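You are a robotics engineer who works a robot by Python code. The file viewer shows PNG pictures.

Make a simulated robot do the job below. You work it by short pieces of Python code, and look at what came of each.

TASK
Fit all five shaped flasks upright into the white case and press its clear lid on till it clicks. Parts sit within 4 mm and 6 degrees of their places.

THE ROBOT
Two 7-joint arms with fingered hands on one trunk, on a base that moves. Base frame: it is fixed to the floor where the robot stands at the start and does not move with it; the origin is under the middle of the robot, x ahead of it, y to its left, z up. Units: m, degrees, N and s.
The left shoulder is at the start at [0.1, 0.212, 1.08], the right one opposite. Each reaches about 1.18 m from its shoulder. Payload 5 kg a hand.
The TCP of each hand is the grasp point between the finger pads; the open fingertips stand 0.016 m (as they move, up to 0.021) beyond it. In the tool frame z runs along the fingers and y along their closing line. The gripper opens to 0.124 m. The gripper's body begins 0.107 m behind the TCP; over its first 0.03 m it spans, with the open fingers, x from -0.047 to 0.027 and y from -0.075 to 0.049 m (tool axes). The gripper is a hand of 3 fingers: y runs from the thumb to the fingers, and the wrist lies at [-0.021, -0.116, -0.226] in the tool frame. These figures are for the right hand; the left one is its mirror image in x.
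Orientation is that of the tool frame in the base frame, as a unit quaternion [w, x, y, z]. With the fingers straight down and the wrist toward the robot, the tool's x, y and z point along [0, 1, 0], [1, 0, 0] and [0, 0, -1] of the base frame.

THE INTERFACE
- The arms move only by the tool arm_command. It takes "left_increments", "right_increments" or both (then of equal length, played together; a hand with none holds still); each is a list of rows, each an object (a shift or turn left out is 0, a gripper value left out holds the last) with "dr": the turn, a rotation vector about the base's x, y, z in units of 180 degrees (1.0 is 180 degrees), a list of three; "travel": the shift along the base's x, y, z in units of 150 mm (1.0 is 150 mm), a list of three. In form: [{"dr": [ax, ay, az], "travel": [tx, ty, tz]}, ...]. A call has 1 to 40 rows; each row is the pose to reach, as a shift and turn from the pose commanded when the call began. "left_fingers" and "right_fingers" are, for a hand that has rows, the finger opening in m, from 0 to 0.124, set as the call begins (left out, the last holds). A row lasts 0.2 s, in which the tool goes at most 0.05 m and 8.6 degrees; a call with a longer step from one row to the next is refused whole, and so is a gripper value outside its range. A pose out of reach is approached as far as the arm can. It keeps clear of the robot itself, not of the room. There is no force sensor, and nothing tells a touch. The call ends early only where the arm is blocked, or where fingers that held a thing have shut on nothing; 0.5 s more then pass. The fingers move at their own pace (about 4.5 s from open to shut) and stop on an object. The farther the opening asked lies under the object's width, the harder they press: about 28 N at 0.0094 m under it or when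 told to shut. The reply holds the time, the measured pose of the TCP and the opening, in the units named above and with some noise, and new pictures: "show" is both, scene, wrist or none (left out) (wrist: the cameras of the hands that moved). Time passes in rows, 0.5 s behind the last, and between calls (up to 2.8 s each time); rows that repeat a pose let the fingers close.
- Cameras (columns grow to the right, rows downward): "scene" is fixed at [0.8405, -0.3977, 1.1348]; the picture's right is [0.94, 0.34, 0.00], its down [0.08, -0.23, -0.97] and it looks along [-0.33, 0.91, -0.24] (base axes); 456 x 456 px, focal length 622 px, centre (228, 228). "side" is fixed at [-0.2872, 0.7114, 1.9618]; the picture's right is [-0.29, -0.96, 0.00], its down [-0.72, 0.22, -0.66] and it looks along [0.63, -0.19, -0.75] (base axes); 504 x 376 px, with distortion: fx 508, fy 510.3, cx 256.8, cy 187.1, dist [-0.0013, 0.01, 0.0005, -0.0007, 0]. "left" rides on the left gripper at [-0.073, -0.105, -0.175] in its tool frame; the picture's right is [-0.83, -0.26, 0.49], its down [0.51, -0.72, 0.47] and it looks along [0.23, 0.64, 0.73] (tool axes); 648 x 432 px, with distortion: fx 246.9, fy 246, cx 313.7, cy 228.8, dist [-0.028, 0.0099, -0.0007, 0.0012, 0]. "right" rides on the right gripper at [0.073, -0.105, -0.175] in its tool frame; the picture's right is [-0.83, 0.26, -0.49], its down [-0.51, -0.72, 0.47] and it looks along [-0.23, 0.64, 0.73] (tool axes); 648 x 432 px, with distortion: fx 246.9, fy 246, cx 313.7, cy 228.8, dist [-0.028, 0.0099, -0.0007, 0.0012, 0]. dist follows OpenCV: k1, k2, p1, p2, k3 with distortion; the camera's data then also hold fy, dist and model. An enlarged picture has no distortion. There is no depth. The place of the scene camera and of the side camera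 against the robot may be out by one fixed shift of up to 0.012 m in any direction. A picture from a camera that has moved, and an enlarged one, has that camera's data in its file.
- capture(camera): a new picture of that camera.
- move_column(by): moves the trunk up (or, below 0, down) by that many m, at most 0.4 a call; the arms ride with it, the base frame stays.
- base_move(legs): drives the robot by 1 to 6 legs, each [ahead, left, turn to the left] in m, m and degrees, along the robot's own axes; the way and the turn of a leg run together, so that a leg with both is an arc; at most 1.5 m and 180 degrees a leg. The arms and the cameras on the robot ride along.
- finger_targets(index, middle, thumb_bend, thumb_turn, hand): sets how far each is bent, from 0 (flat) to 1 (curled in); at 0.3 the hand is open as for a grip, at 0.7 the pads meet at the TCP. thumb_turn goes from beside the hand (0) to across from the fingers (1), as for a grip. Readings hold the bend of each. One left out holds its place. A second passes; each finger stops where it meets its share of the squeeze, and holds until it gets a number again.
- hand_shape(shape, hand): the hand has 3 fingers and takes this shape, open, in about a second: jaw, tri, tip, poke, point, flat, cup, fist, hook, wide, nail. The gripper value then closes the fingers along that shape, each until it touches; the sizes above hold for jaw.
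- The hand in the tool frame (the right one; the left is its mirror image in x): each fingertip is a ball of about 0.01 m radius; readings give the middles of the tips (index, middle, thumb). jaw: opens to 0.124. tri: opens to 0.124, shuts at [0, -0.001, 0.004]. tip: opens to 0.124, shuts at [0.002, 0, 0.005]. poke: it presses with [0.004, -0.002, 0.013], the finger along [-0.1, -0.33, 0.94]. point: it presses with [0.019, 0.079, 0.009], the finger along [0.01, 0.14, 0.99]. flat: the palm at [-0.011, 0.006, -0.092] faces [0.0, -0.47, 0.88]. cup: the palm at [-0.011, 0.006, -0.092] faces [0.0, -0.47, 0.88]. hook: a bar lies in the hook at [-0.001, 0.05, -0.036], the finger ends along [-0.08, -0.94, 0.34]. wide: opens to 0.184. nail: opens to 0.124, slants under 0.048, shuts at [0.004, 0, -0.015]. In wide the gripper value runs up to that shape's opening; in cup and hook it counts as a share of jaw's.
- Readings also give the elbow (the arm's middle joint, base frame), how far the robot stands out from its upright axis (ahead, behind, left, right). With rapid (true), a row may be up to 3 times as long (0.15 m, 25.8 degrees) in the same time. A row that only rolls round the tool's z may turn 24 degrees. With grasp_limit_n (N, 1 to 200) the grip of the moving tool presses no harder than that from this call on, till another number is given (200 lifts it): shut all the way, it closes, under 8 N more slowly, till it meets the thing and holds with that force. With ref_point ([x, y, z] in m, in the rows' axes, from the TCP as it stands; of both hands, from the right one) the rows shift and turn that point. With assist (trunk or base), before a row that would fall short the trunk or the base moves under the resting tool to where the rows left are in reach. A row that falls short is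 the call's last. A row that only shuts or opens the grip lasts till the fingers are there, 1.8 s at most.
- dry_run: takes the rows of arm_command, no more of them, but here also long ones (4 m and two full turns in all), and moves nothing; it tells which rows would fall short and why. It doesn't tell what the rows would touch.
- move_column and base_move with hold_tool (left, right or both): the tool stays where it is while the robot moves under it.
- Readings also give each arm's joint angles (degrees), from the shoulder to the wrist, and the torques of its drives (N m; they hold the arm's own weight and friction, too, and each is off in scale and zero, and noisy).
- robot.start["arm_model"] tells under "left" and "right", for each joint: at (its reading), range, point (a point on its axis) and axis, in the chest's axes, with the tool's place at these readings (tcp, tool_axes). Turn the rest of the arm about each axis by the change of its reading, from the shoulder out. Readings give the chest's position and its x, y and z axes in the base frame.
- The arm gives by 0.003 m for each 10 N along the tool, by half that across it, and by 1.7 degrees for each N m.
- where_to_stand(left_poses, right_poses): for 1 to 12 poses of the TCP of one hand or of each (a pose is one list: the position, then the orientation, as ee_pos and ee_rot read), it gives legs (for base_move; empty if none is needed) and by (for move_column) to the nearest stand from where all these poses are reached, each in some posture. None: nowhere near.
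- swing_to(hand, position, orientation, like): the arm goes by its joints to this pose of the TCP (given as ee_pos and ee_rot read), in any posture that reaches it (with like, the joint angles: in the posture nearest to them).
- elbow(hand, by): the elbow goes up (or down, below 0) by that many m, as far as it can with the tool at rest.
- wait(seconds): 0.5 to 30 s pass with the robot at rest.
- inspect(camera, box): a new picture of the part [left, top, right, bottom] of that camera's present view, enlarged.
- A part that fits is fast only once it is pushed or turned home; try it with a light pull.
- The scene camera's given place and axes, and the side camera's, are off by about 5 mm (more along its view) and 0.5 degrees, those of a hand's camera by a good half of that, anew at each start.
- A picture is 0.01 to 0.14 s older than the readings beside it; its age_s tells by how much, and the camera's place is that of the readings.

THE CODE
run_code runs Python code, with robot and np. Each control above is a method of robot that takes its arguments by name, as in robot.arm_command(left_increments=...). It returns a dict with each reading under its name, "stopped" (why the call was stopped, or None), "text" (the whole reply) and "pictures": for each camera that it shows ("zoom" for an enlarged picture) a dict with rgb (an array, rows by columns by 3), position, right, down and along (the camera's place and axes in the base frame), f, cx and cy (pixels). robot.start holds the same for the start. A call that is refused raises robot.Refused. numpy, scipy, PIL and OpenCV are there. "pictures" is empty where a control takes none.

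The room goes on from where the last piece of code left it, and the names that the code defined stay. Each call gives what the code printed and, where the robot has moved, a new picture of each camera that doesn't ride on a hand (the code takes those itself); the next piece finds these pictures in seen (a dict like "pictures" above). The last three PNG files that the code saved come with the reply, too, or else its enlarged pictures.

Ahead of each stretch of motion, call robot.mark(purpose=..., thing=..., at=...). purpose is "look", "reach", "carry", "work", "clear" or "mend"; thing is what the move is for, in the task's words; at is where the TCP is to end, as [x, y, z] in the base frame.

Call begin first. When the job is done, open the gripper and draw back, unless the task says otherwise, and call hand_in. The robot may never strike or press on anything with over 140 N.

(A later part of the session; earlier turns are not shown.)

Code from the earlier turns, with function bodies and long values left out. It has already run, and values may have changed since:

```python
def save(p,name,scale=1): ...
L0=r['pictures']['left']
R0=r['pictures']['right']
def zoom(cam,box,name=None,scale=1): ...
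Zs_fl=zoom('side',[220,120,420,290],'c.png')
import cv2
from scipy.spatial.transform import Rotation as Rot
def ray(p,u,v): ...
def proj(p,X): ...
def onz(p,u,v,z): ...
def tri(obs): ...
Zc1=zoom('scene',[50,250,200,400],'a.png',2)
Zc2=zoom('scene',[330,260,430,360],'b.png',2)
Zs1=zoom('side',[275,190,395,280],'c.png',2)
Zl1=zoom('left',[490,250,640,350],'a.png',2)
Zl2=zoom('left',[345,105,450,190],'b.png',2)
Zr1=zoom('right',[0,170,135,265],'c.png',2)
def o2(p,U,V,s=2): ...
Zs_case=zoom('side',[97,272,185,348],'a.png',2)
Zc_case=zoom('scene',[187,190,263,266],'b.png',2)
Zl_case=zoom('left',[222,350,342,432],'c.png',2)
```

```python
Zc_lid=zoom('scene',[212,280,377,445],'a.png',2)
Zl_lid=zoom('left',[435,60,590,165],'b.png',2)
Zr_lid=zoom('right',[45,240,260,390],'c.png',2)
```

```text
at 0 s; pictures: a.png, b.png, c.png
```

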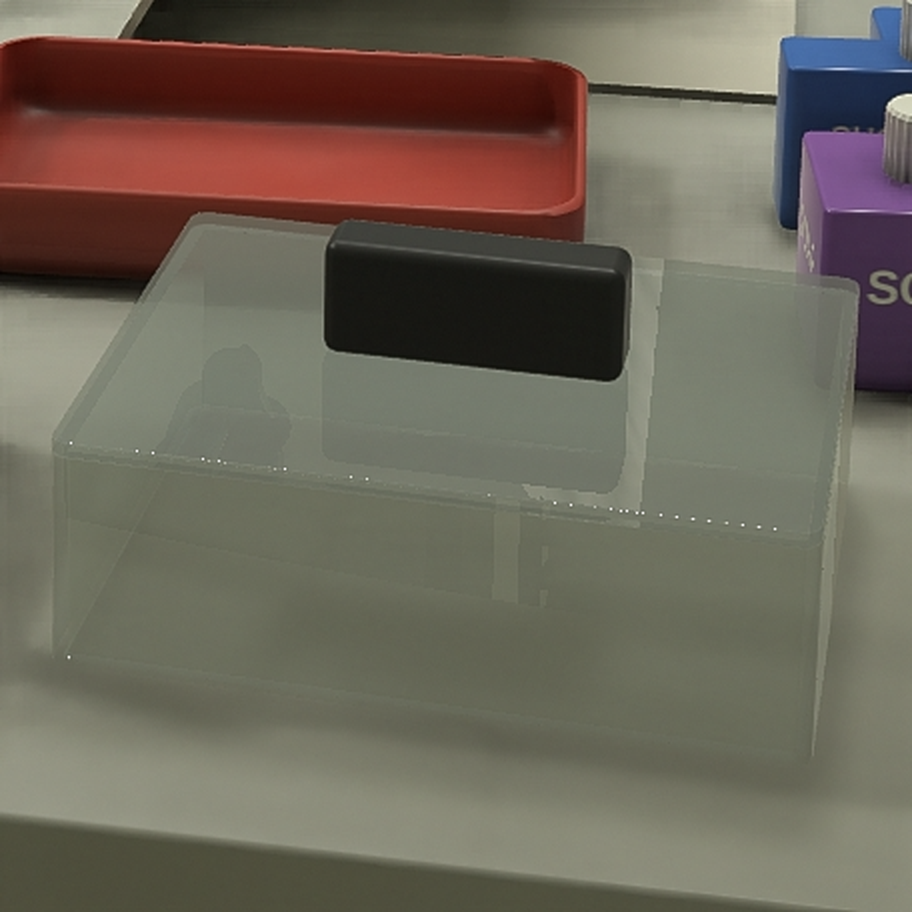

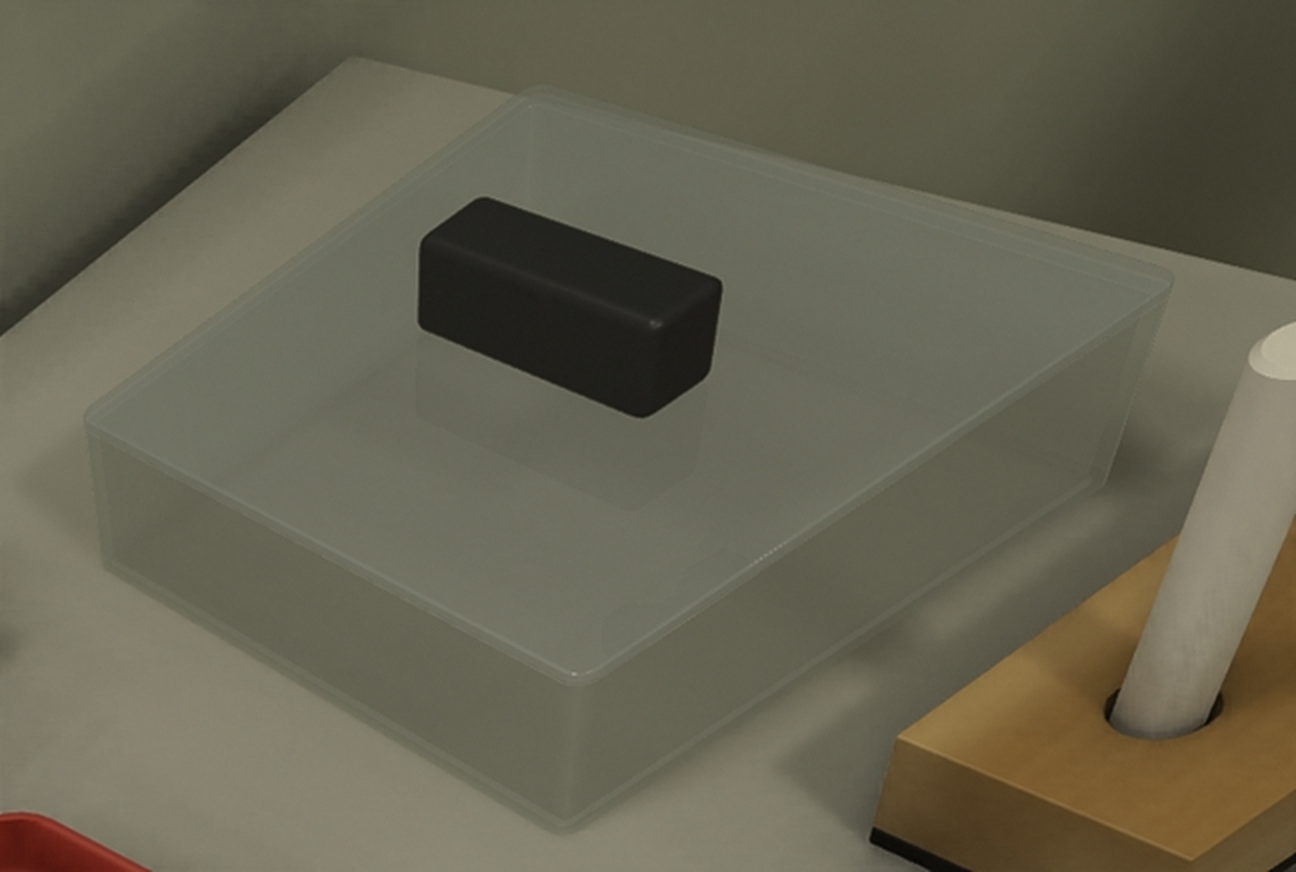

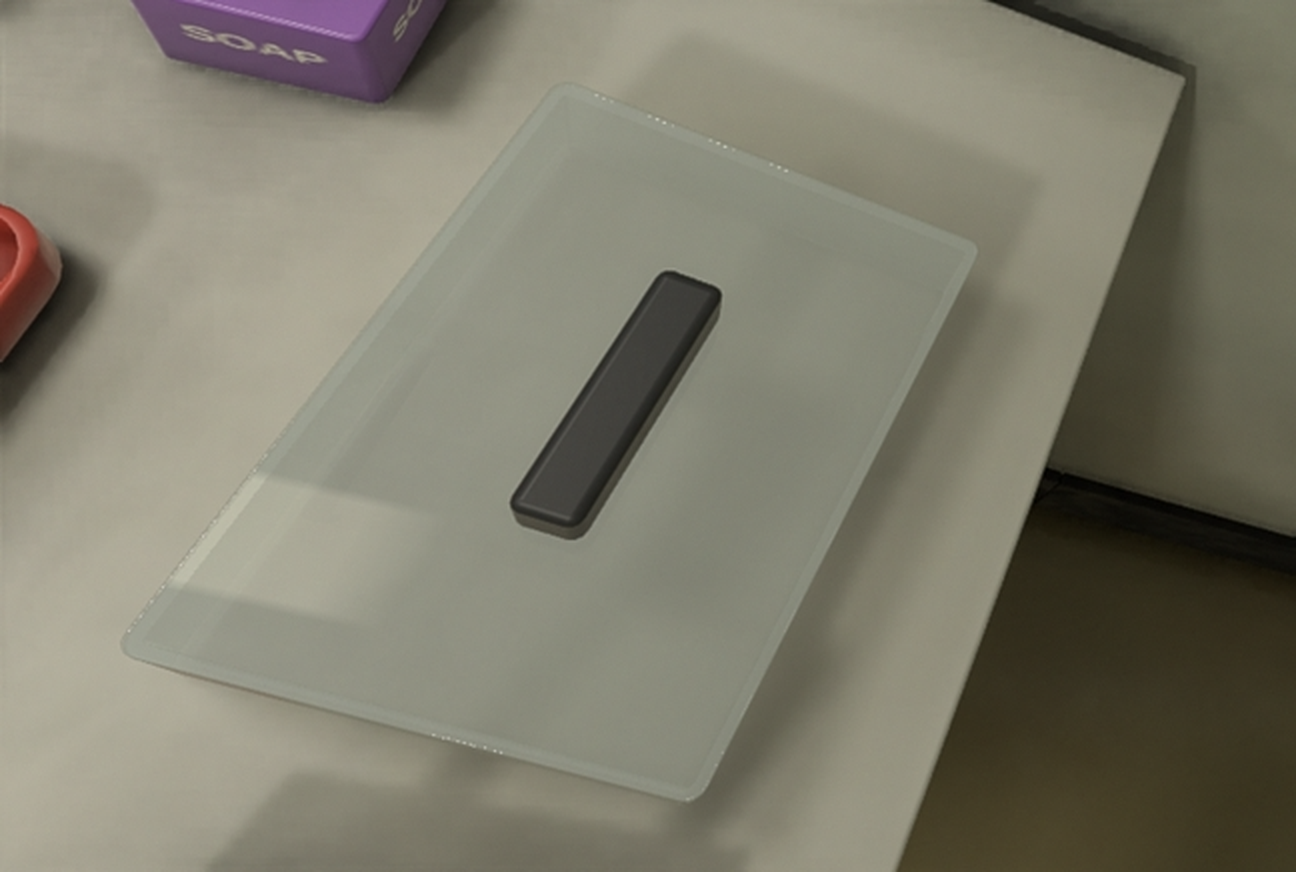

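```python
def pl(p,pts,z,s=2): return np.array([onz(p,u/s,v/s,z)[:2] for u,v in pts])
def show(name,P):
    print(name); 
    for i in range(len(P)):
        d=P[(i+1)%len(P)]-P[i]; print('  ',P[i],round(np.linalg.norm(d)*1000,1),round(np.degrees(np.arctan2(d[1],d[0])),1))
show('red',pl(Zl1,[(160,338),(293,230),(492,362),(650,243),(1137,548),(972,673),(715,508),(545,628)],0.842))
show('green',pl(Zs1,[(489,285),(561,285),(583,411),(664,411),(675,474),(514,474)],0.84))
show('yellow',pl(Zs1,[(710,203),(743,158),(815,193),(848,145),(910,175),(842,267)],0.84))
show('blue',pl(Zl2,[(273,497),(355,419),(586,548),(500,632),(414,585),(324,668),(255,627),(340,540)],0.845))
show('purple',pl(Zl2,[(590,320),(770,152),(952,219),(760,397)],0.845))
show('case',pl(Zs_case,[(180,246),(681,55),(809,390),(287,601)],0.825))
print(pl(Zs_case,[(607,317)],0.825))
show('lid',pl(Zr_lid,[(562,78),(980,244),(697,805),(117,653)],0.845))
S0=robot.start['pictures']['side'];C0=robot.start['pictures']['scene']
print('table',pl(S0,[(319,131),(407,243),(0,236),(70,376)],0.795,1))
print('card',tri([(S0,228,134),(C0,342,111),(L0,308,103)]), tri([(C0,236,285),(L0,421,261)]))
print('mister',tri([(C0,175,176),(L0,394,346)]))
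print('rods',tri([(C0,184,283),(L0,592,102),(S0,338,181)]),tri([(C0,171,299),(L0,635,72),(S0,353,175)]))
```

```text
red
   [0.4284 0.4124] 24.0 -76.1
   [0.4341 0.3891] 25.6 -165.0
   [0.4094 0.3825] 25.4 -77.5
   [0.4149 0.3576] 50.2 -166.4
   [0.3661 0.3458] 23.4 103.5
   [0.3606 0.3686] 25.4 16.2
   [0.385  0.3757] 25.3 101.6
   [0.3799 0.4005] 49.9 13.8
green
   [0.4577 0.2685] 23.6 -106.7
   [0.4509 0.2459] 50.3 165.1
   [0.4023 0.2589] 25.9 -106.7
   [0.3948 0.234 ] 24.3 164.3
   [0.3715 0.2406] 51.0 73.3
   [0.3861 0.2894] 74.5 -16.3
yellow
   [0.4682 0.185 ] 23.5 -52.1
   [0.4826 0.1664] 26.6 -140.9
   [0.462  0.1497] 24.9 -51.3
   [0.4776 0.1302] 22.8 -141.1
   [0.4599 0.1159] 48.0 126.7
   [0.4312 0.1544] 48.0 39.6
blue
   [0.7979 0.4585] 24.5 -74.2
   [0.8046 0.4349] 75.2 -165.6
   [0.7318 0.4163] 23.7 107.2
   [0.7247 0.4389] 26.1 16.7
   [0.7497 0.4464] 24.9 104.8
   [0.7434 0.4705] 23.1 17.0
   [0.7655 0.4772] 25.9 -71.0
   [0.7739 0.4527] 24.7 13.6
purple
   [0.7889 0.3858] 50.4 -74.8
   [0.8021 0.3371] 49.2 -165.5
   [0.7545 0.3248] 50.1 105.2
   [0.7413 0.3732] 49.3 14.9
case
   [0.4193 0.8864] 131.0 -81.8
   [0.4379 0.7567] 104.1 -172.0
   [0.3348 0.7422] 130.8 98.2
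   [0.3161 0.8717] 104.3 8.1
[[0.3689 0.7867]]
lid
   [0.7678 0.2866] 115.7 -85.4
   [0.7771 0.1712] 142.6 -175.0
   [0.635  0.1588] 115.7 94.7
   [0.6255 0.2741] 142.8 5.0
table [[0.8625 0.1483]
 [0.368  0.0791]
 [0.7178 1.1623]
 [0.2586 0.9962]]
card (array([0.6709, 0.5047, 1.0695]), [15.6, 16.4, 3.3]) (array([0.5294, 0.4797, 0.8088]), [2.4, 2.4])
mister (array([0.398 , 0.5503, 0.9654]), [1.0, 1.0])
rods (array([0.5601, 0.2175, 0.9024]), [1.1, 8.0, 8.0]) (array([0.5677, 0.1675, 0.9024]), [1.6, 8.1, 7.5])
at 0 s; pictures: none, as the robot has not moved
```

```python
CELLS={'red':[(0,0),(1,0),(1,1),(2,1)],'green':[(0,1),(1,1),(2,1),(0,0)],'yellow':[(0,1),(1,1),(0,0)],'blue':[(0,0),(1,0),(2,0),(1,1)],'purple':[(0,0),(1,0),(0,1),(1,1)]}
def rots(c):
    out=[];seen=set()
    for k in range(4):
        a=np.array(c)
        for _ in range(k): a=np.c_[-a[:,1],a[:,0]]
        a=a-a.min(0); fs=frozenset(map(tuple,a.tolist()))
        if fs not in seen: seen.add(fs); out.append((k,fs))
    return out
free={(i,j) for i in range(4) for j in range(5)}-{(1,1)}
sols=[]
def rec(free,names,cur):
    if not names: sols.append(dict(cur));return
    n=names[0]
    for k,fs in rots(CELLS[n]):
        for i in range(4):
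            for j in range(5):
                s={(a+i,b+j) for a,b in fs}
                if s<=free: rec(free-s,names[1:],cur+[(n,(k,s))])
rec(free,list(CELLS),[])
for s in sols:
    print({n:v[0]*90 for n,v in s.items()})
    for i in range(3,-1,-1):
        print(' '.join(next((n[0].upper() for n,v in s.items() if (i,j) in v[1]),'o') for j in range(4,-1,-1)))
save(S0,'a.png',2.5); save(C0,'b.png',2)
```

```text
{'red': 90, 'green': 90, 'yellow': 180, 'blue': 180, 'purple': 0}
B Y Y P P
B B Y P P
B R R o G
R R G G G
at 0 s; pictures: a.png, b.png
```

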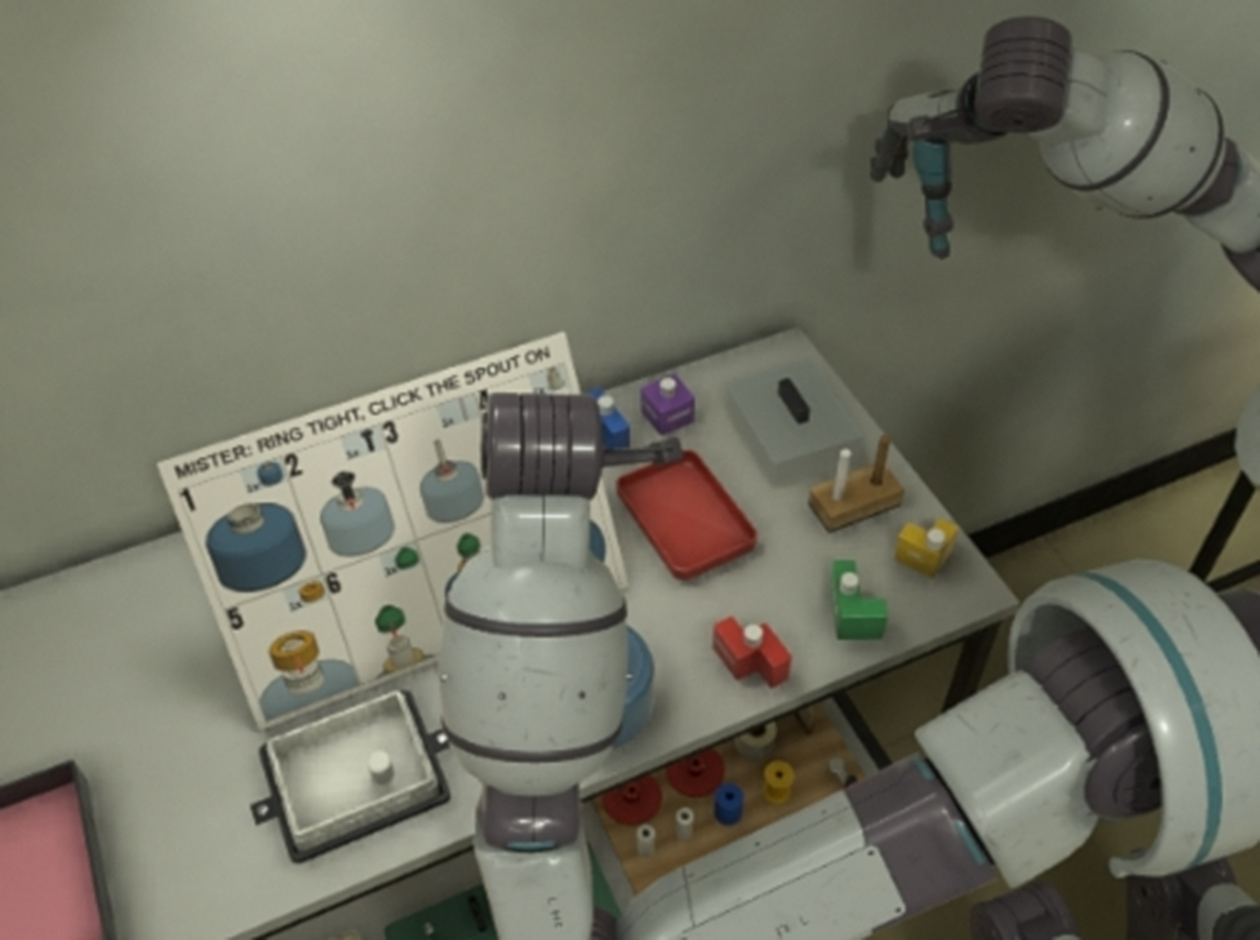

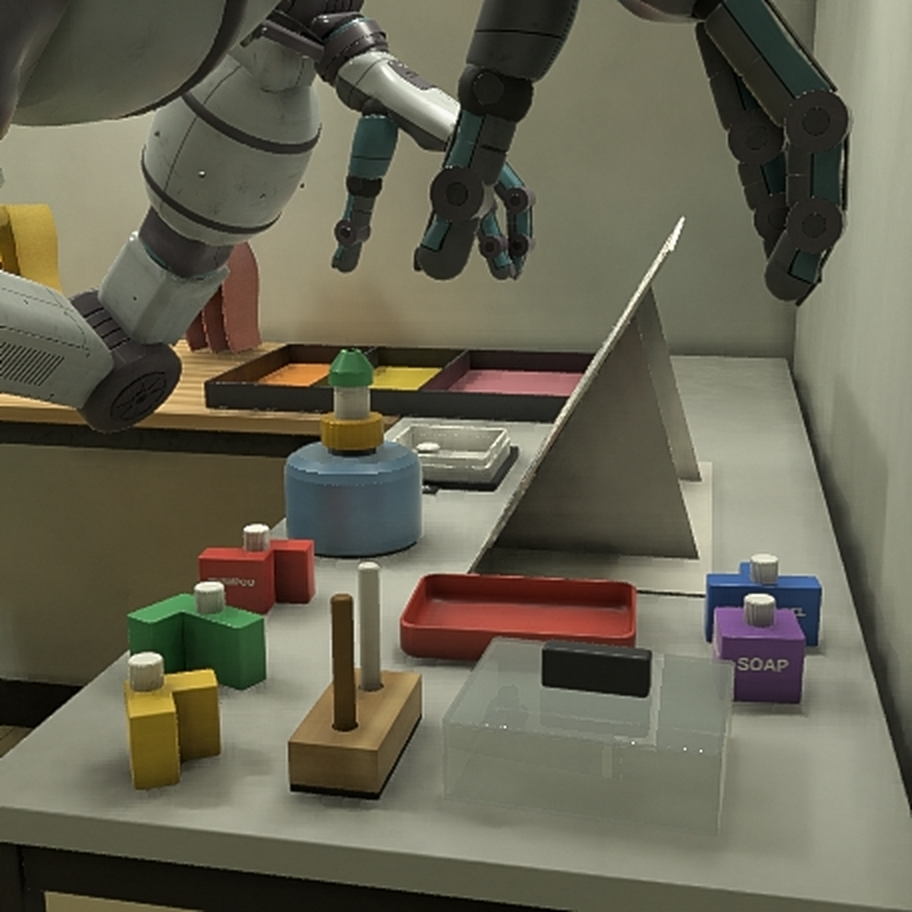

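```python
AM=robot.start['arm_model']
def fk(q,hand='left',cp=None,ca=None):
    m=AM[hand]; R=np.eye(3); t=np.zeros(3); pts=[];axs=[]
    for i in range(7):
        p=np.array(m['point'][i]);a=np.array(m['axis'][i]);a=a/np.linalg.norm(a)
        pts.append(R@p+t);axs.append(R@a)
        Ri=Rot.from_rotvec(a*np.radians(q[i]-m['at'][i])).as_matrix()
        t=t+R@(p-Ri@p);R=R@Ri
    tcp=R@np.array(m['tcp'])+t; T=R@np.array(m['tool_axes']).T
    if cp is None: cp=CP;ca=CA
    return ca@tcp+cp,ca@T,np.array(pts)@ca.T+cp,np.array(axs)@ca.T
CP=np.array(robot.start['chest position']);CA=np.array(robot.start['chest axes']).T
print(fk(robot.start['left_joint angles']))
def Rtool(psi):
    y=np.array([np.cos(np.radians(psi)),np.sin(np.radians(psi)),0]);z=np.array([0,0,-1.]);return np.c_[np.cross(y,z),y,z]
def q2R(q): return Rot.from_quat([q[1],q[2],q[3],q[0]]).as_matrix()
def R2q(R): x,y,z,w=Rot.from_matrix(R).as_quat(); return [float(w),float(x),float(y),float(z)]
def rows_for(poses,p0,R0_):
    return [{'travel':((np.array(p)-p0)/0.15).tolist(),'dr':(Rot.from_matrix(R@R0_.T).as_rotvec()/np.pi).tolist()} for p,R in poses]
p0=np.array(robot.start['left_ee_pos']);Rl0=q2R(robot.start['left_ee_rot'])
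r=robot.dry_run(left_increments=rows_for([([0.42,0.27,1.0],Rtool(-40)),([0.42,0.27,0.86],Rtool(-40)),([0.42,0.27,1.05],Rtool(-40)),([0.35,0.78,1.05],Rtool(74)),([0.35,0.78,0.86],Rtool(74))],p0,Rl0))
print(r)
```

```text
(array([0.4586, 0.5779, 1.0435]), array([[ 0.0007,  1.    , -0.0014],
       [ 1.    , -0.0007, -0.0006],
       [-0.0007, -0.0014, -1.    ]]), array([[0.1005, 0.1283, 1.0793],
       [0.1005, 0.2121, 1.0793],
       [0.0855, 0.3442, 1.0253],
       [0.0737, 0.6651, 0.9237],
       [0.1665, 0.6676, 1.036 ],
       [0.3432, 0.5995, 1.2691],
       [0.3762, 0.5995, 1.2252]]), array([[ 0.    , -1.    ,  0.    ],
       [ 0.9638,  0.    , -0.2665],
       [ 0.1041, -0.9205,  0.3765],
       [ 0.761 , -0.17  , -0.6261],
       [-0.5881,  0.2265, -0.7764],
       [-0.1887, -0.9719, -0.1406],
       [-0.6007,  0.0009,  0.7995]]))
{'stopped': None, 'text': 'left hand would fall short: row 1, 2, 3, 4 (row 1: joint 4 at its end (1 is at the shoulder); short by 0.074 m and 9.0 degrees; another posture of the arm reaches the last pose; with assist the robot looks for a place from which the rows are in reach)\nleft fingertips at the last pose, as now bent (base frame): [[0.378, 0.845, 0.855], [0.354, 0.852, 0.854], [0.33, 0.71, 0.857]]', 'left hand would fall short': 'row 1, 2, 3, 4 (row 1: joint 4 at its end (1 is at the shoulder); short by 0.074 m and 9.0 degrees; another posture of the arm reaches the last pose; with assist the robot looks for a place from which the rows are in reach)', 'left fingertips at the last pose, as now bent (base frame)': [[0.378, 0.845, 0.855], [0.354, 0.852, 0.854], [0.33, 0.71, 0.857]], 'pictures': {}}
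at 0 s; pictures: scene, side
```

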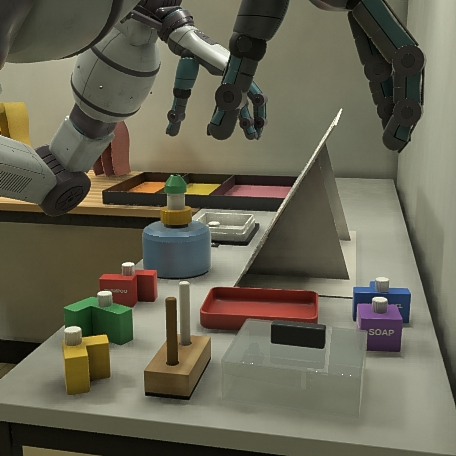

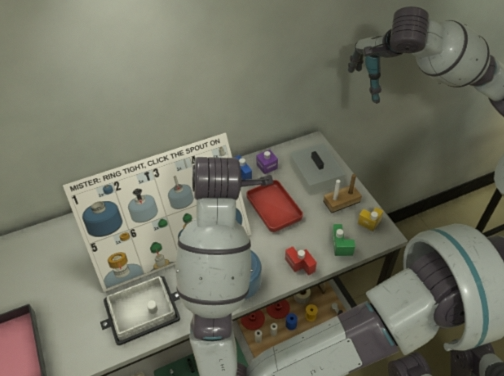

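```python
import time
_M={h:(np.array(AM[h]['point']),np.array(AM[h]['axis'])/np.linalg.norm(AM[h]['axis'],axis=1)[:,None],np.array(AM[h]['at']),np.array(AM[h]['tcp']),np.array(AM[h]['tool_axes']).T,np.array(AM[h]['range'])) for h in AM}
def skew(a): return np.array([[0,-a[2],a[1]],[a[2],0,-a[0]],[-a[1],a[0],0]])
_K={h:[(skew(a),skew(a)@skew(a)) for a in _M[h][1]] for h in AM}
I3=np.eye(3)
def fk(q,hand,cp,ca):
    P,A,at,tcp,T,_=_M[hand];R=ca;t=cp;pts=np.zeros((7,3));axs=np.zeros((7,3))
    d=np.radians(np.array(q)-at);s=np.sin(d);c=1-np.cos(d)
    for i in range(7):
        pts[i]=R@P[i]+t;axs[i]=R@A[i]
        R=R@(I3+s[i]*_K[hand][i][0]+c[i]*_K[hand][i][1]); t=pts[i]-R@P[i]
    return R@tcp+t,R@T,pts,axs
def ik(p,R,q0,hand,cp,ca,it=80,center=0.05,marg=2):
    q=np.array(q0,float);rg=_M[hand][5];mid=rg.mean(1);hw=(rg[:,1]-rg[:,0])/2
    for k in range(it):
        t,T,pts,axs=fk(q,hand,cp,ca)
        e=np.r_[np.array(p)-t,0.3*cv2.Rodrigues(R@T.T)[0].ravel()]
        J=np.r_[np.cross(axs,t-pts).T,0.3*axs.T]
        x=(q-mid)/hw; w=1/(1+30*np.abs(x)**16)
        Jp=(w[:,None]*J.T)@np.linalg.inv((J*w)@J.T+1e-4*np.eye(6))
        dq=Jp@e
        if k<it-5: dq+=(np.eye(7)-Jp@J)@(-center*x**7*3)
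        m=np.abs(dq).max()
        if m>0.3:dq*=0.3/m
        q=np.clip(q+np.degrees(dq),rg[:,0]+marg,rg[:,1]-marg)
    return q,np.linalg.norm(e),np.min(np.minimum(q-rg[:,0],rg[:,1]-q)),pts
def chest(z,pitch,x=0.0844,y=0): return np.array([x,y,z]),Rot.from_euler('y',pitch,degrees=True).as_matrix()
TG={'case':(0.38,0.83),'red':(0.395,0.38),'green':(0.42,0.268),'yellow':(0.45,0.153),'blue':(0.763,0.437),'purple':(0.77,0.356),'lid':(0.70,0.222)}
t0=time.time()
for cz,pit,cx in [(1.386,36,0.08),(1.386,10,0.0)]:
    cp,ca=chest(cz,pit,cx); print('chest',cz,pit)
    print('            ',' '.join('%4d'%a for a in range(-160,221,20)))
    for n,(x,y) in TG.items():
      for z in (0.86,1.05):
        out={}
        for seq in (range(0,221,20),range(0,-161,-20)):
            q=robot.start['left_joint angles']
            for a in seq:
                q,e,m,pts=ik([x,y,z],Rtool(a),q,'left',cp,ca,it=60)
                out[a]='%4d'%m if e<2e-3 else '   .'
        print('%-7s %.2f'%(n,z),' '.join(out[a] for a in range(-160,221,20)))
print(time.time()-t0)
```

```text
chest 1.386 36
             -160 -140 -120 -100  -80  -60  -40  -20    0   20   40   60   80  100  120  140  160  180  200  220
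case    0.86    .    4   16   21   25   31   36   40   39   47   45   42   33   24   31   29   32   32   26   21
case    1.05    .    2    5   11   18   24   31   36   37   41   35   32   30   22   14    8    3    .    .    .
red     0.86   26   27   26   24   21   17   12    8    4    2    .    2    5    8    3    .    .    .    4    6
red     1.05   15   16   15   13    9    5    .    .    .    .    .    .    .    .    .    .    .    .    .    .
green   0.86   25   24   22   19   15   11    7    3    .    .    .    3    7    5    .    .    .    .    .    .
green   1.05   14   13   11    8    3    .    .    .    .    .    .    .    .    .    .    .    .    .    .    .
yellow  0.86   28   26   23   19   14   10    6    3    2    3    6   10    7    .    .    .    .    .    .    .
yellow  1.05   17   15   12    7    2    .    .    .    .    .    .    .    .    .    .    .    .    .    .    .
blue    0.86   15   20   24   29   36   45   53   52   47   42   31   21   18   14   10    7    6   13   13    .
blue    1.05   11   15   20   26   32   40   47   42   38   35   27   23   19   15   13    3    .    .    .    .
purple  0.86   18   22   27   32   40   49   54   48   44   38   27   22   15   11    7    4    2    7   10    .
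purple  1.05   14   18   23   28   35   44   44   38   34   31   25   22   18   15    9    .    .    .    .    .
lid     0.86   24   28   33   40   49   43   37   33   30   28   21   15    9    4    .    .    .    .    .    .
lid     1.05   20   24   29   36   40   33   27   23   20   20   22   18   15    5    .    .    .    .    .    .
chest 1.386 10
             -160 -140 -120 -100  -80  -60  -40  -20    0   20   40   60   80  100  120  140  160  180  200  220
case    0.86    .    2   14   19   24   30   35   37   35   43   44   40   33   29   31   30   33   29   23   17
case    1.05    .    6   13   17   19   24   30   35   35   40   38   32   26   18   12    7   17   16    9    .
red     0.86   26   29   34   33   29   24   19   15   11    9    8   10   13    8    4    .    .    .    4    6
red     1.05   19   22   25   22   18   13    7    2    .    .    .    .    .    2    .    .    .    .    .    .
green   0.86   29   32   32   29   24   20   15   11    8    8    9   11   10    5    .    .    .    .    .    .
green   1.05   24   24   22   18   13    7    2    .    .    .    .    .    3    .    .    .    .    .    .    .
yellow  0.86   31   34   34   29   24   19   15   12   11   11   14   12    6    .    .    .    .    .    .    .
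yellow  1.05   27   27   23   18   13    7    2    .    .    .    .    6    .    .    .    .    .    .    .    .
blue    0.86    .    .    .   25   32   39   45   48   46   42   36   29   22   16   13   12   18    .    .    .
blue    1.05    5    9   16   23   30   37   43   43   37   33   27   25   22   18   15   12    2    .    .    .
purple  0.86    .    .   21   28   35   42   48   49   45   40   32   26   18   13   10    8   13    5    .    .
purple  1.05    8   13   19   26   33   40   45   44   36   31   26   25   21   17   14    7    .    .    .    .
lid     0.86   21   25   30   36   43   49   50   45   40   32   25   17   11    6    2    .    .    2    2    .
lid     1.05   17   21   27   33   41   46   39   34   31   27   25   21   18   13    2    .    .    .    .    .
6.9118592739105225
at 0 s; pictures: none, as the robot has not moved
```

```python
for i in range(4):
    r=robot.capture(camera='left'); print(r.keys() if i==0 else '', r.get('left_ee_pos'),r.get('left_ee_rot'),r['pictures']['left']['position'],r['pictures']['left']['along'],r.get('clock'))
print(r['text'])
Zs_card=zoom('side',[200,120,280,190],'a.png',2)
Zc_card=zoom('scene',[215,95,425,305],'b.png',2)
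Zc_hand=zoom('scene',[140,0,290,150],'c.png',2)
print('baseboard',onz(S0,398,221,0),onz(S0,495,187,0),onz(R0,312,339,0))
```

```text
dict_keys(['stopped', 'text', 'taken', 'pictures']) None None [0.3518 0.5046 1.2187] [ 0.6409  0.2316 -0.7319] None
 None None [0.3518 0.5046 1.2187] [ 0.6409  0.2316 -0.7319] None
 None None [0.3518 0.5046 1.2187] [ 0.6409  0.2316 -0.7319] None
 None None [0.3518 0.5046 1.2187] [ 0.6409  0.2316 -0.7319] None
taken
baseboard [ 0.9425 -0.3706  0.    ] [ 0.9966 -0.9469  0.    ] [ 1.049  -0.4434  0.    ]
at 0 s; pictures: a.png, b.png, c.png
```

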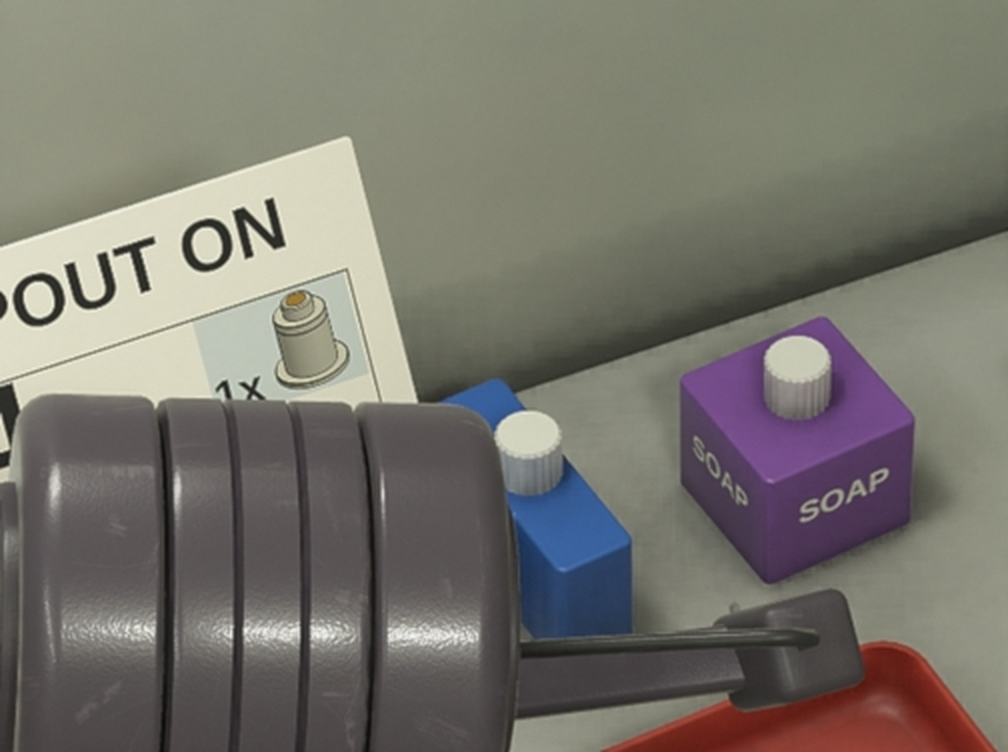

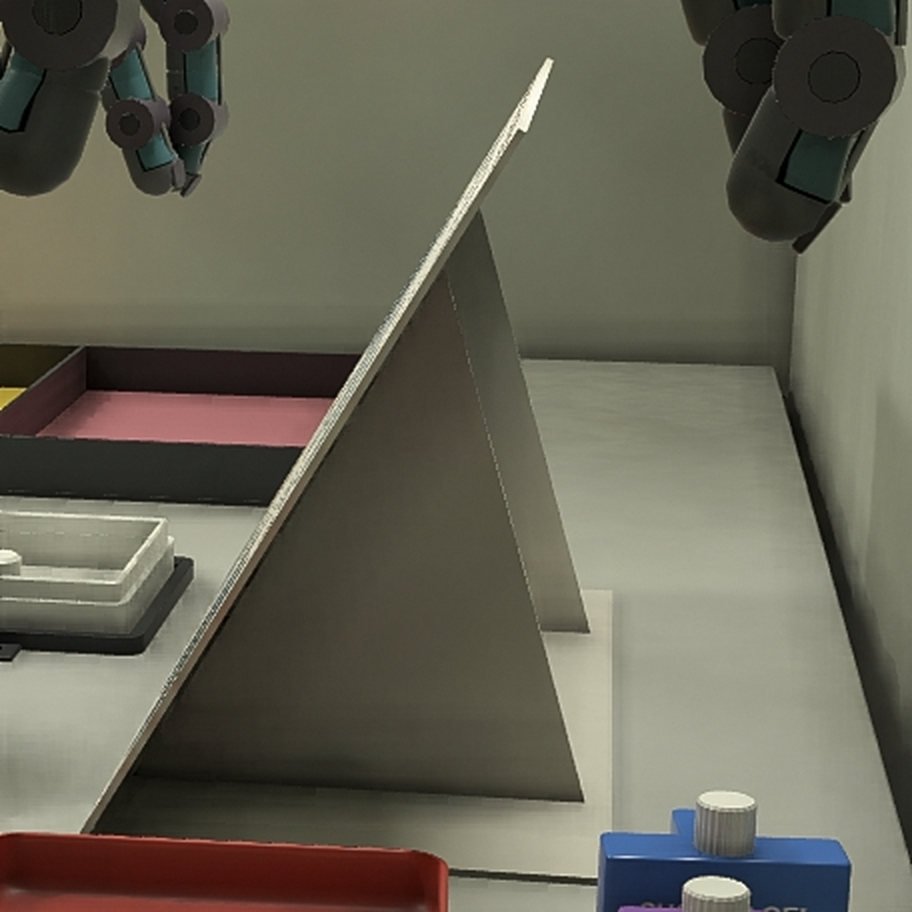

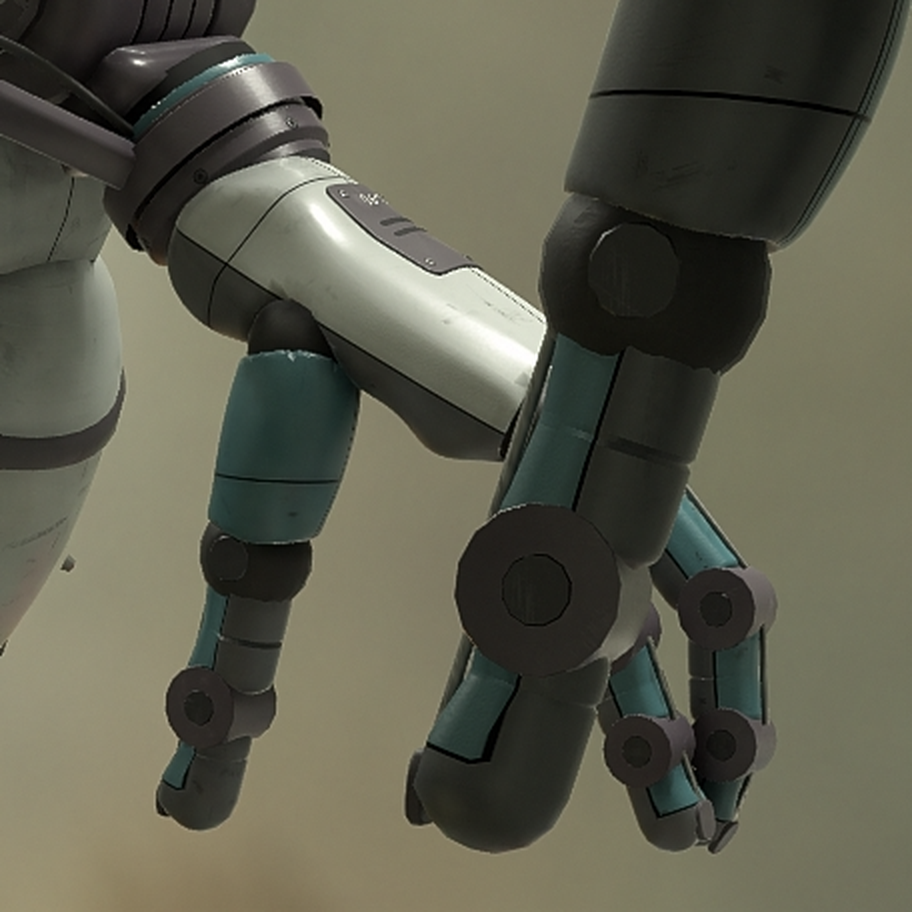

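```python
from scipy.ndimage import map_coordinates, gaussian_filter, gaussian_filter1d
# outlines CCW in cells, origin at the cap
POLY={'red':np.array([(0,0),(2,0),(2,1),(3,1),(3,2),(1,2),(1,1),(0,1)])-np.array([1.5,1]),
'green':np.array([(0,0),(1,0),(1,1),(3,1),(3,2),(0,2)])-np.array([1.5,1.5]),
'yellow':np.array([(0,0),(1,0),(1,1),(2,1),(2,2),(0,2)])-np.array([.5,1.5]),
'blue':np.array([(0,0),(3,0),(3,1),(2,1),(2,2),(1,2),(1,1),(0,1)])-np.array([1.5,.5]),
'purple':np.array([(0,0),(2,0),(2,2),(0,2)])-np.array([1.,1.])}
HUE={'red':2,'green':135,'yellow':46,'blue':216,'purple':290}
def normals(Q):
    e=np.roll(Q,-1,0)-Q;e=e/np.linalg.norm(e,axis=1)[:,None];return np.c_[e[:,1],-e[:,0]]
NRM={n:normals(POLY[n]) for n in POLY}
INS={n:NRM[n]+np.roll(NRM[n],1,0) for n in POLY}
P={};PRI={}
def par(n,v,s,m=None): P[n]=np.array(v,float);PRI[n]=(np.array(v if m is None else m,float),np.ones(len(v))*np.array(s,float))
d2r=np.pi/180
for c in('scene','side'): par('cam_'+c,np.zeros(6),[.007,.007,.01,.5*d2r,.5*d2r,.5*d2r])
for c in('left','right'): par('cam_'+c,np.zeros(6),[.002,.002,.003,.3*d2r,.3*d2r,.3*d2r])
par('zt',[0.797],.02)
par('dim',[.026,.001,.043,.0015,.009,.015],[.002,.002,.01,.0007,.002,.005])
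for n,v in {'red':(.396,.379,14),'green':(.419,.268,-16),'yellow':(.449,.153,39),'blue':(.763,.437,15),'purple':(.77,.356,15)}.items(): par(n,[v[0],v[1],v[2]*d2r],[1,1,10])
def Rz(a): c,s=np.cos(a),np.sin(a);return np.array([[c,-s,0],[s,c,0],[0,0,1.]])
def rod(v): return cv2.Rodrigues(np.array(v,float))[0]
def view(pic,cam,stand=None):
    M=np.c_[pic['right'],pic['down'],pic['along']];U,_,Vt=np.linalg.svd(M)
    if stand and 'v_'+stand not in P: par('v_'+stand,np.zeros(6),[.0005]*3+[.1*d2r]*3)
    return dict(pic=pic,cam=cam,stand=stand,R=U@Vt,o=np.array(pic['position']))
def campose(v):
    c=P['cam_'+v['cam']]
    if v['stand']: c=c+P['v_'+v['stand']]
    return v['o']+v['R']@c[:3],v['R']@rod(c[3:])
def cor(v):
    o,R=campose(v);p=dict(v['pic']);p.update(position=o,right=R[:,0],down=R[:,1],along=R[:,2]);return p
def camrays(v,uv):
    p=v['pic'];uv=np.array(uv,float).reshape(-1,2);f=p['f'];fy=p.get('fy',f)
    if p.get('dist') is not None: xy=cv2.undistortPoints(uv[:,None],np.array([[f,0,p['cx']],[0,fy,p['cy']],[0,0,1.]]),np.array(p['dist'],float))[:,0]
    else: xy=(uv-[p['cx'],p['cy']])/[f,fy]
    d=np.c_[xy,np.ones(len(xy))];return d/np.linalg.norm(d,axis=1)[:,None]
def objpose(key):
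    x=P[key]
    if len(x)==3: return np.array([x[0],x[1],P['zt'][0]+(P['cdim'][4] if key.endswith('_in') else 0)]),Rz(x[2])
    return x[:3],rod([x[3],x[4],0])@Rz(x[5])
def fl_edges(n,key):
    p,g,h,r,cr,ch=P['dim'];Q=POLY[n]*p-INS[n]*(g+r);m=len(Q)
    top=np.c_[Q,np.full(m,h-r)];bot=np.c_[Q,np.full(m,r)]
    A=np.r_[top,bot,bot];B=np.r_[np.roll(top,-1,0),np.roll(bot,-1,0),top]
    t,R=objpose(key);return A@R.T+t,B@R.T+t,r
def captop(key):
    t,R=objpose(key);return t+R[:,2]*(P['dim'][2]+P['dim'][5])
OBS={}
def add_pt(name,v,uv,fun,deps,sig=0.0004):
    d=camrays(v,uv)[0];a=np.cross(d,[0,1,0]);a/=np.linalg.norm(a);b=np.cross(d,a)
    def res():
        o,R=campose(v);X=R.T@(fun()-o);return np.array([X@a,X@b])/sig
    OBS[name]=(res,set(deps)|{'cam_'+v['cam'],'v_%s'%v['stand']},sig)
def add_lines(name,v,uv,idx,sg,fun,deps,sig):
    d=camrays(v,uv);idx=np.array(idx);sg=np.array(sg)
    def res():
        o,R=campose(v);A,B,r=fun();n=np.cross(d@R.T,(B-A)[idx]);n/=np.linalg.norm(n,axis=1)[:,None]
        return (np.einsum('ij,ij->i',o-A[idx],n)-sg*r)/sig
    OBS[name]=(res,set(deps)|{'cam_'+v['cam'],'v_%s'%v['stand']},sig)
def solve(keys=None,obs=None,it=8,verbose=False):
    keys=list(keys or P);off={};n=0
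    for k in keys: off[k]=n;n+=len(P[k])
    names=[o for o in (obs or OBS) if OBS[o][1]&set(keys)]
    for _ in range(it):
        H=np.zeros((n,n));g=np.zeros(n)
        for k in keys:
            i=np.arange(len(P[k]))+off[k];H[i,i]+=1/PRI[k][1]**2;g[i]+=(P[k]-PRI[k][0])/PRI[k][1]**2
        for o in names:
            f,deps,_s=OBS[o];r=f();w=1/np.sqrt(1+(r/1.0)**2);cols=[];ix=[]
            for k in deps:
                if k in off:
                    for j in range(len(P[k])):
                        x=P[k][j];P[k][j]=x+1e-6;cols.append((f()-r)/1e-6);P[k][j]=x;ix.append(off[k]+j)
            J=np.array(cols).T;H[np.ix_(ix,ix)]+=J.T@(w[:,None]*J);g[ix]+=J.T@(w*r)
        dx=-np.linalg.solve(H,g)
        for k in keys: P[k]=P[k]+dx[off[k]:off[k]+len(P[k])]
        if np.abs(dx).max()<1e-5:break
    sd=np.sqrt(np.diag(np.linalg.inv(H)))
    return {k:sd[off[k]:off[k]+len(P[k])] for k in keys}
def report(f=''):
    for o,(r,d,s) in OBS.items():
        if f in o: x=r()*s*1000;print('  ',o,len(x),'rms %.2f med %.2f'%(np.sqrt((x**2).mean()),np.median(np.abs(x))))
def colscore(rgb,n):
    hsv=cv2.cvtColor(gaussian_filter(rgb.astype(np.float32)/255,(0.6,0.6,0)),cv2.COLOR_RGB2HSV)
    dh=np.abs((hsv[...,0]-HUE[n]+180)%360-180)
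    tol={'red':22,'green':35,'yellow':14,'blue':30,'purple':35}[n];s0={'red':.4,'green':.35,'yellow':.6,'blue':.3,'purple':.2}[n]
    return ((dh<tol)&(hsv[...,1]>s0)&(hsv[...,2]>0.08)).astype(np.float32)
def fl_mask(p,n,key,grow=0):
    A,B,r=fl_edges(n,key);m=len(A)//3;M=np.zeros(p['rgb'].shape[:2],np.uint8)
    T=proj(p,A[:m]);Bo=proj(p,A[m:2*m])
    for poly in [T]+[np.array([T[i],T[(i+1)%m],Bo[(i+1)%m],Bo[i]]) for i in range(m)]: cv2.fillPoly(M,[np.round(poly).astype(np.int32)],1)
    return M
def cap_mask(p,key,ex=0.0015):
    t,R=objpose(key);a=np.linspace(0,6.28,24);d=P['dim'];c=np.c_[np.cos(a),np.sin(a)]*(d[4]+ex)
    X=np.r_[np.c_[c,np.full(24,d[2])],np.c_[c,np.full(24,d[2]+d[5]+ex)]]@R.T+t
    M=np.zeros(p['rgb'].shape[:2],np.uint8);cv2.fillConvexPoly(M,cv2.convexHull(np.round(proj(p,X)).astype(np.int32)),1);return M
DBG={}
def meas_fl(name,v,n,key,search=0.002,skip=None,sig=0.0005,bottom=True,zmin=-1):
    p=cor(v);rgb=p['rgb'];Hh,W=rgb.shape[:2];S=colscore(rgb,n);G=rgb.astype(np.float32)
    A,B,r=fl_edges(n,key);m=len(A)//3;t,R=objpose(key);o=p['position']
    N=np.c_[NRM[n],np.zeros(m)]@R.T;up=R[:,2]
    M=fl_mask(p,n,key)|cap_mask(p,key)
    uv=[];idx=[];sg=[]
    for e in range(3*m):
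        i=e%m;n1=N[i];n2=[up,-up,N[i-1]][e//m]
        if e//m==1 and not bottom: continue
        if (n1@(o-A[e]))*(n2@(o-A[e]))>=0: continue
        if e//m==2 and np.cross(N[i-1],N[i])@up<0: continue
        L=np.linalg.norm(B[e]-A[e])
        for s in np.arange(0.002,L-0.001,0.003):
            X=A[e]+(B[e]-A[e])*s/L
            if X[2]<zmin: continue
            w=np.cross(X-o,B[e]-A[e]);w/=np.linalg.norm(w);sgn=np.sign(w@(n1+n2));w*=sgn
            u0,u1,u2=proj(p,[X+w*r,X+w*(r+0.001),X+w*r+(B[e]-A[e])/L*0.001]);tg=(u2-u0)/np.linalg.norm(u2-u0);nn=np.array([-tg[1],tg[0]]);k=(u1-u0)@nn
            if k<0: nn=-nn;k=-k
            if not(4<u0[0]<W-5 and 4<u0[1]<Hh-5): continue
            uo=np.clip(np.round(u0+nn*k).astype(int),0,[W-1,Hh-1]);ui=np.round(u0).astype(int)
            if M[uo[1],uo[0]] or M[ui[1],ui[0]] or (skip is not None and skip[ui[1],ui[0]]): continue
            w_=max(search*1000*k,3);xs=np.arange(-w_-4,w_+4,0.25)
            pts=u0+xs[:,None,None]*nn+np.array([-2,-1,0,1,2])[None,:,None]*tg
            sc=map_coordinates(S,[pts[...,1],pts[...,0]],order=1,mode='nearest').mean(1)
            ds=-gaussian_filter1d(sc,6,order=1);ds[np.abs(xs)>w_]=0;j=ds.argmax()
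            if ds[j]<0.04: continue
            pr=np.stack([map_coordinates(G[...,c],[pts[...,1],pts[...,0]],order=1,mode='nearest').mean(1) for c in range(3)],1)
            gm=np.linalg.norm(gaussian_filter1d(pr,3,axis=0,order=1),axis=1);gm[np.abs(xs-xs[j])>2]=0;j=gm.argmax()
            uv.append(u0+xs[j]*nn);idx.append(e);sg.append(sgn)
    DBG[name]=np.array(uv)
    if uv: add_lines(name,v,uv,idx,sg,lambda:fl_edges(n,key),[key,'dim','zt']+(['cdim'] if key.endswith('_in') else []),sig)
    else: OBS.pop(name,None)
    return len(uv)
def draw(v,segs=(),pts=(),s=2,col=(0,255,255)):
    p=cor(v);im=cv2.resize(p['rgb'],None,fx=s,fy=s,interpolation=cv2.INTER_CUBIC)
    f=lambda u:tuple(np.round(((np.clip(u,-3000,3000)+.5)*s-.5)*16).astype(int).tolist())
    for A,B in segs:
        for a,b in zip(proj(p,A),proj(p,B)): cv2.line(im,f(a),f(b),col,1,cv2.LINE_AA,4)
    for Q in pts:
        for u in Q: cv2.circle(im,f(u),24,(255,0,255),-1,cv2.LINE_AA,4)
    return im
def fl_wire(n,key):
    p,g,h,r,cr,ch=P['dim'];Q=POLY[n]*p-INS[n]*g;m=len(Q);top=np.c_[Q,np.full(m,h)];bot=np.c_[Q,np.zeros(m)]
    a=np.linspace(0,2*np.pi,21);c=np.c_[np.cos(a)*cr,np.sin(a)*cr,np.full(21,h+ch)]
    A=np.r_[top,bot,bot,c[:-1]];B=np.r_[np.roll(top,-1,0),np.roll(bot,-1,0),top,c[1:]];t,R=objpose(key);return A@R.T+t,B@R.T+t
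V={}
for k,pic in dict(c1=Zc1,c2=Zc2,ccase=Zc_case,clid=Zc_lid,ccard=Zc_card,chand=Zc_hand).items():V[k]=view(pic,'scene')
for k,pic in dict(s1=Zs1,scase=Zs_case,scard=Zs_card,sfl=Zs_fl).items():V[k]=view(pic,'side')
for k,pic in dict(l1=Zl1,l2=Zl2,lcase=Zl_case,llid=Zl_lid,l0=L0).items():V[k]=view(pic,'left','L0')
for k,pic in dict(r1=Zr1,rlid=Zr_lid).items():V[k]=view(pic,'right','R0')
h2=lambda U,Vv,s=2:((U+.5)/s-.5,(Vv+.5)/s-.5)
def add_cap(vn,key,uv,sig=0.0003): add_pt('cap_%s_%s'%(key,vn),V[vn],uv,lambda:captop(key),[key,'dim','zt']+(['cdim'] if key.endswith('_in') else []),sig)
for n,l in {'red':[('c1',475,86),('s1',221,524),('l1',635,398)],'green':[('c1',333,263),('s1',544,349)],'yellow':[('c1',138,483),('s1',835,202)],
 'blue':[('c2',477,174),('l2',398,467),('r1',243,236),('scard',528,434)],'purple':[('c2',456,358),('l2',747,210),('r1',850,484),('scard',798,358)]}.items():
    for vn,U,Vv in l: add_cap(vn,n,h2(U,Vv))
def add_free(name,l,sig=0.0006,X0=None):
    if name not in P: par(name,X0 if X0 is not None else tri([(cor(V[vn]),*h2(*a)) for vn,*a in l])[0],1)
    for vn,*a in l: add_pt(name+'_'+vn,V[vn],h2(*a),lambda:P[name],[name],sig)
add_free('post',[('scase',607,317),('ccase',325,390)])
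add_free('bolt1',[('scase',858,226),('ccase',314,640),('lcase',1091,494)])
add_free('fl_far_left',[('scase',207,297),('lcase',259,630)])
add_free('rim_fl',[('scase',177,243),('ccase',786,296),('lcase',141,641)])
add_free('rim_fr',[('scase',683,52),('ccase',660,470),('lcase',745,217)])
add_free('tcorner',[('llid',353,56),('rlid',1187,77),('sfl',250,24,1)],0.001)
add_free('cardtop',[('scard',351,135),('ccard',518,127),('l0',616,205)],0.0015)
sd=solve(it=30)
for k in P: print(k,P[k],sd[k])
report()
```

```text
cam_scene [ 0.004  -0.0032 -0.0051 -0.0018 -0.0011  0.0031] [0.0035 0.0033 0.005  0.0015 0.0031 0.0014]
cam_side [ 0.0055 -0.0038  0.0041  0.0069 -0.0022  0.0017] [0.0042 0.004  0.0067 0.0031 0.0028 0.0028]
cam_left [-0.0004  0.0009  0.0031 -0.0017 -0.0014  0.003 ] [0.0018 0.0018 0.0023 0.0033 0.0036 0.0029]
cam_right [ 0.0006  0.0006 -0.0023 -0.002  -0.002   0.0005] [0.0018 0.0018 0.0025 0.0043 0.0044 0.0037]
zt [0.8008] [0.0101]
dim [0.026  0.001  0.044  0.0015 0.009  0.0152] [0.002  0.002  0.009  0.0007 0.002  0.0049]
red [0.3975 0.3833 0.2443] [ 0.002   0.0019 10.    ]
green [ 0.4308  0.2616 -0.2793] [ 0.0021  0.0021 10.    ]
yellow [0.4586 0.1469 0.6807] [ 0.0022  0.0024 10.    ]
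blue [0.7631 0.4403 0.2618] [ 0.0029  0.0021 10.    ]
purple [0.7697 0.3591 0.2618] [ 0.0029  0.0021 10.    ]
v_L0 [-0.      0.0001  0.0001 -0.0002 -0.0002  0.0003] [0.0005 0.0005 0.0005 0.0017 0.0017 0.0017]
v_R0 [ 0.      0.     -0.0001 -0.0002 -0.0002  0.0001] [0.0005 0.0005 0.0005 0.0017 0.0017 0.0017]
post [0.3796 0.7806 0.8319] [0.0025 0.0032 0.0034]
bolt1 [0.4025 0.7164 0.8054] [0.0024 0.0029 0.0035]
fl_far_left [0.4309 0.8793 0.8045] [0.0027 0.0037 0.0036]
rim_fl [0.4317 0.8808 0.831 ] [0.0027 0.0037 0.0034]
rim_fr [0.4514 0.7506 0.8306] [0.0025 0.003  0.0034]
tcorner [0.8778 0.1405 0.8006] [0.0044 0.0028 0.0049]
cardtop [0.6767 0.5032 1.065 ] [0.0029 0.0023 0.0026]
   cap_red_c1 2 rms 0.01 med 0.01
   cap_red_s1 2 rms 0.05 med 0.05
   cap_red_l1 2 rms 0.04 med 0.03
   cap_green_c1 2 rms 0.07 med 0.07
   cap_green_s1 2 rms 0.05 med 0.04
   cap_yellow_c1 2 rms 0.05 med 0.05
   cap_yellow_s1 2 rms 0.04 med 0.03
   cap_blue_c2 2 rms 0.03 med 0.03
   cap_blue_l2 2 rms 0.04 med 0.04
   cap_blue_r1 2 rms 0.12 med 0.11
   cap_blue_scard 2 rms 0.10 med 0.10
   cap_purple_c2 2 rms 0.02 med 0.01
   cap_purple_l2 2 rms 0.01 med 0.01
   cap_purple_r1 2 rms 0.10 med 0.09
   cap_purple_scard 2 rms 0.12 med 0.12
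   post_scase 2 rms 0.06 med 0.06
   post_ccase 2 rms 0.06 med 0.06
   bolt1_scase 2 rms 0.08 med 0.06
   bolt1_ccase 2 rms 0.04 med 0.03
   bolt1_lcase 2 rms 0.10 med 0.08
   fl_far_left_scase 2 rms 0.04 med 0.04
   fl_far_left_lcase 2 rms 0.04 med 0.04
   rim_fl_scase 2 rms 0.17 med 0.17
   rim_fl_ccase 2 rms 0.01 med 0.01
   rim_fl_lcase 2 rms 0.17 med 0.17
   rim_fr_scase 2 rms 0.62 med 0.62
   rim_fr_ccase 2 rms 0.21 med 0.19
   rim_fr_lcase 2 rms 0.31 med 0.27
   tcorner_llid 2 rms 0.07 med 0.06
   tcorner_rlid 2 rms 0.25 med 0.20
   tcorner_sfl 2 rms 0.17 med 0.17
   cardtop_scard 2 rms 0.34 med 0.33
   cardtop_ccard 2 rms 0.15 med 0.13
   cardtop_l0 2 rms 0.21 med 0.20
at 0 s; pictures: none, as the robot has not moved
```

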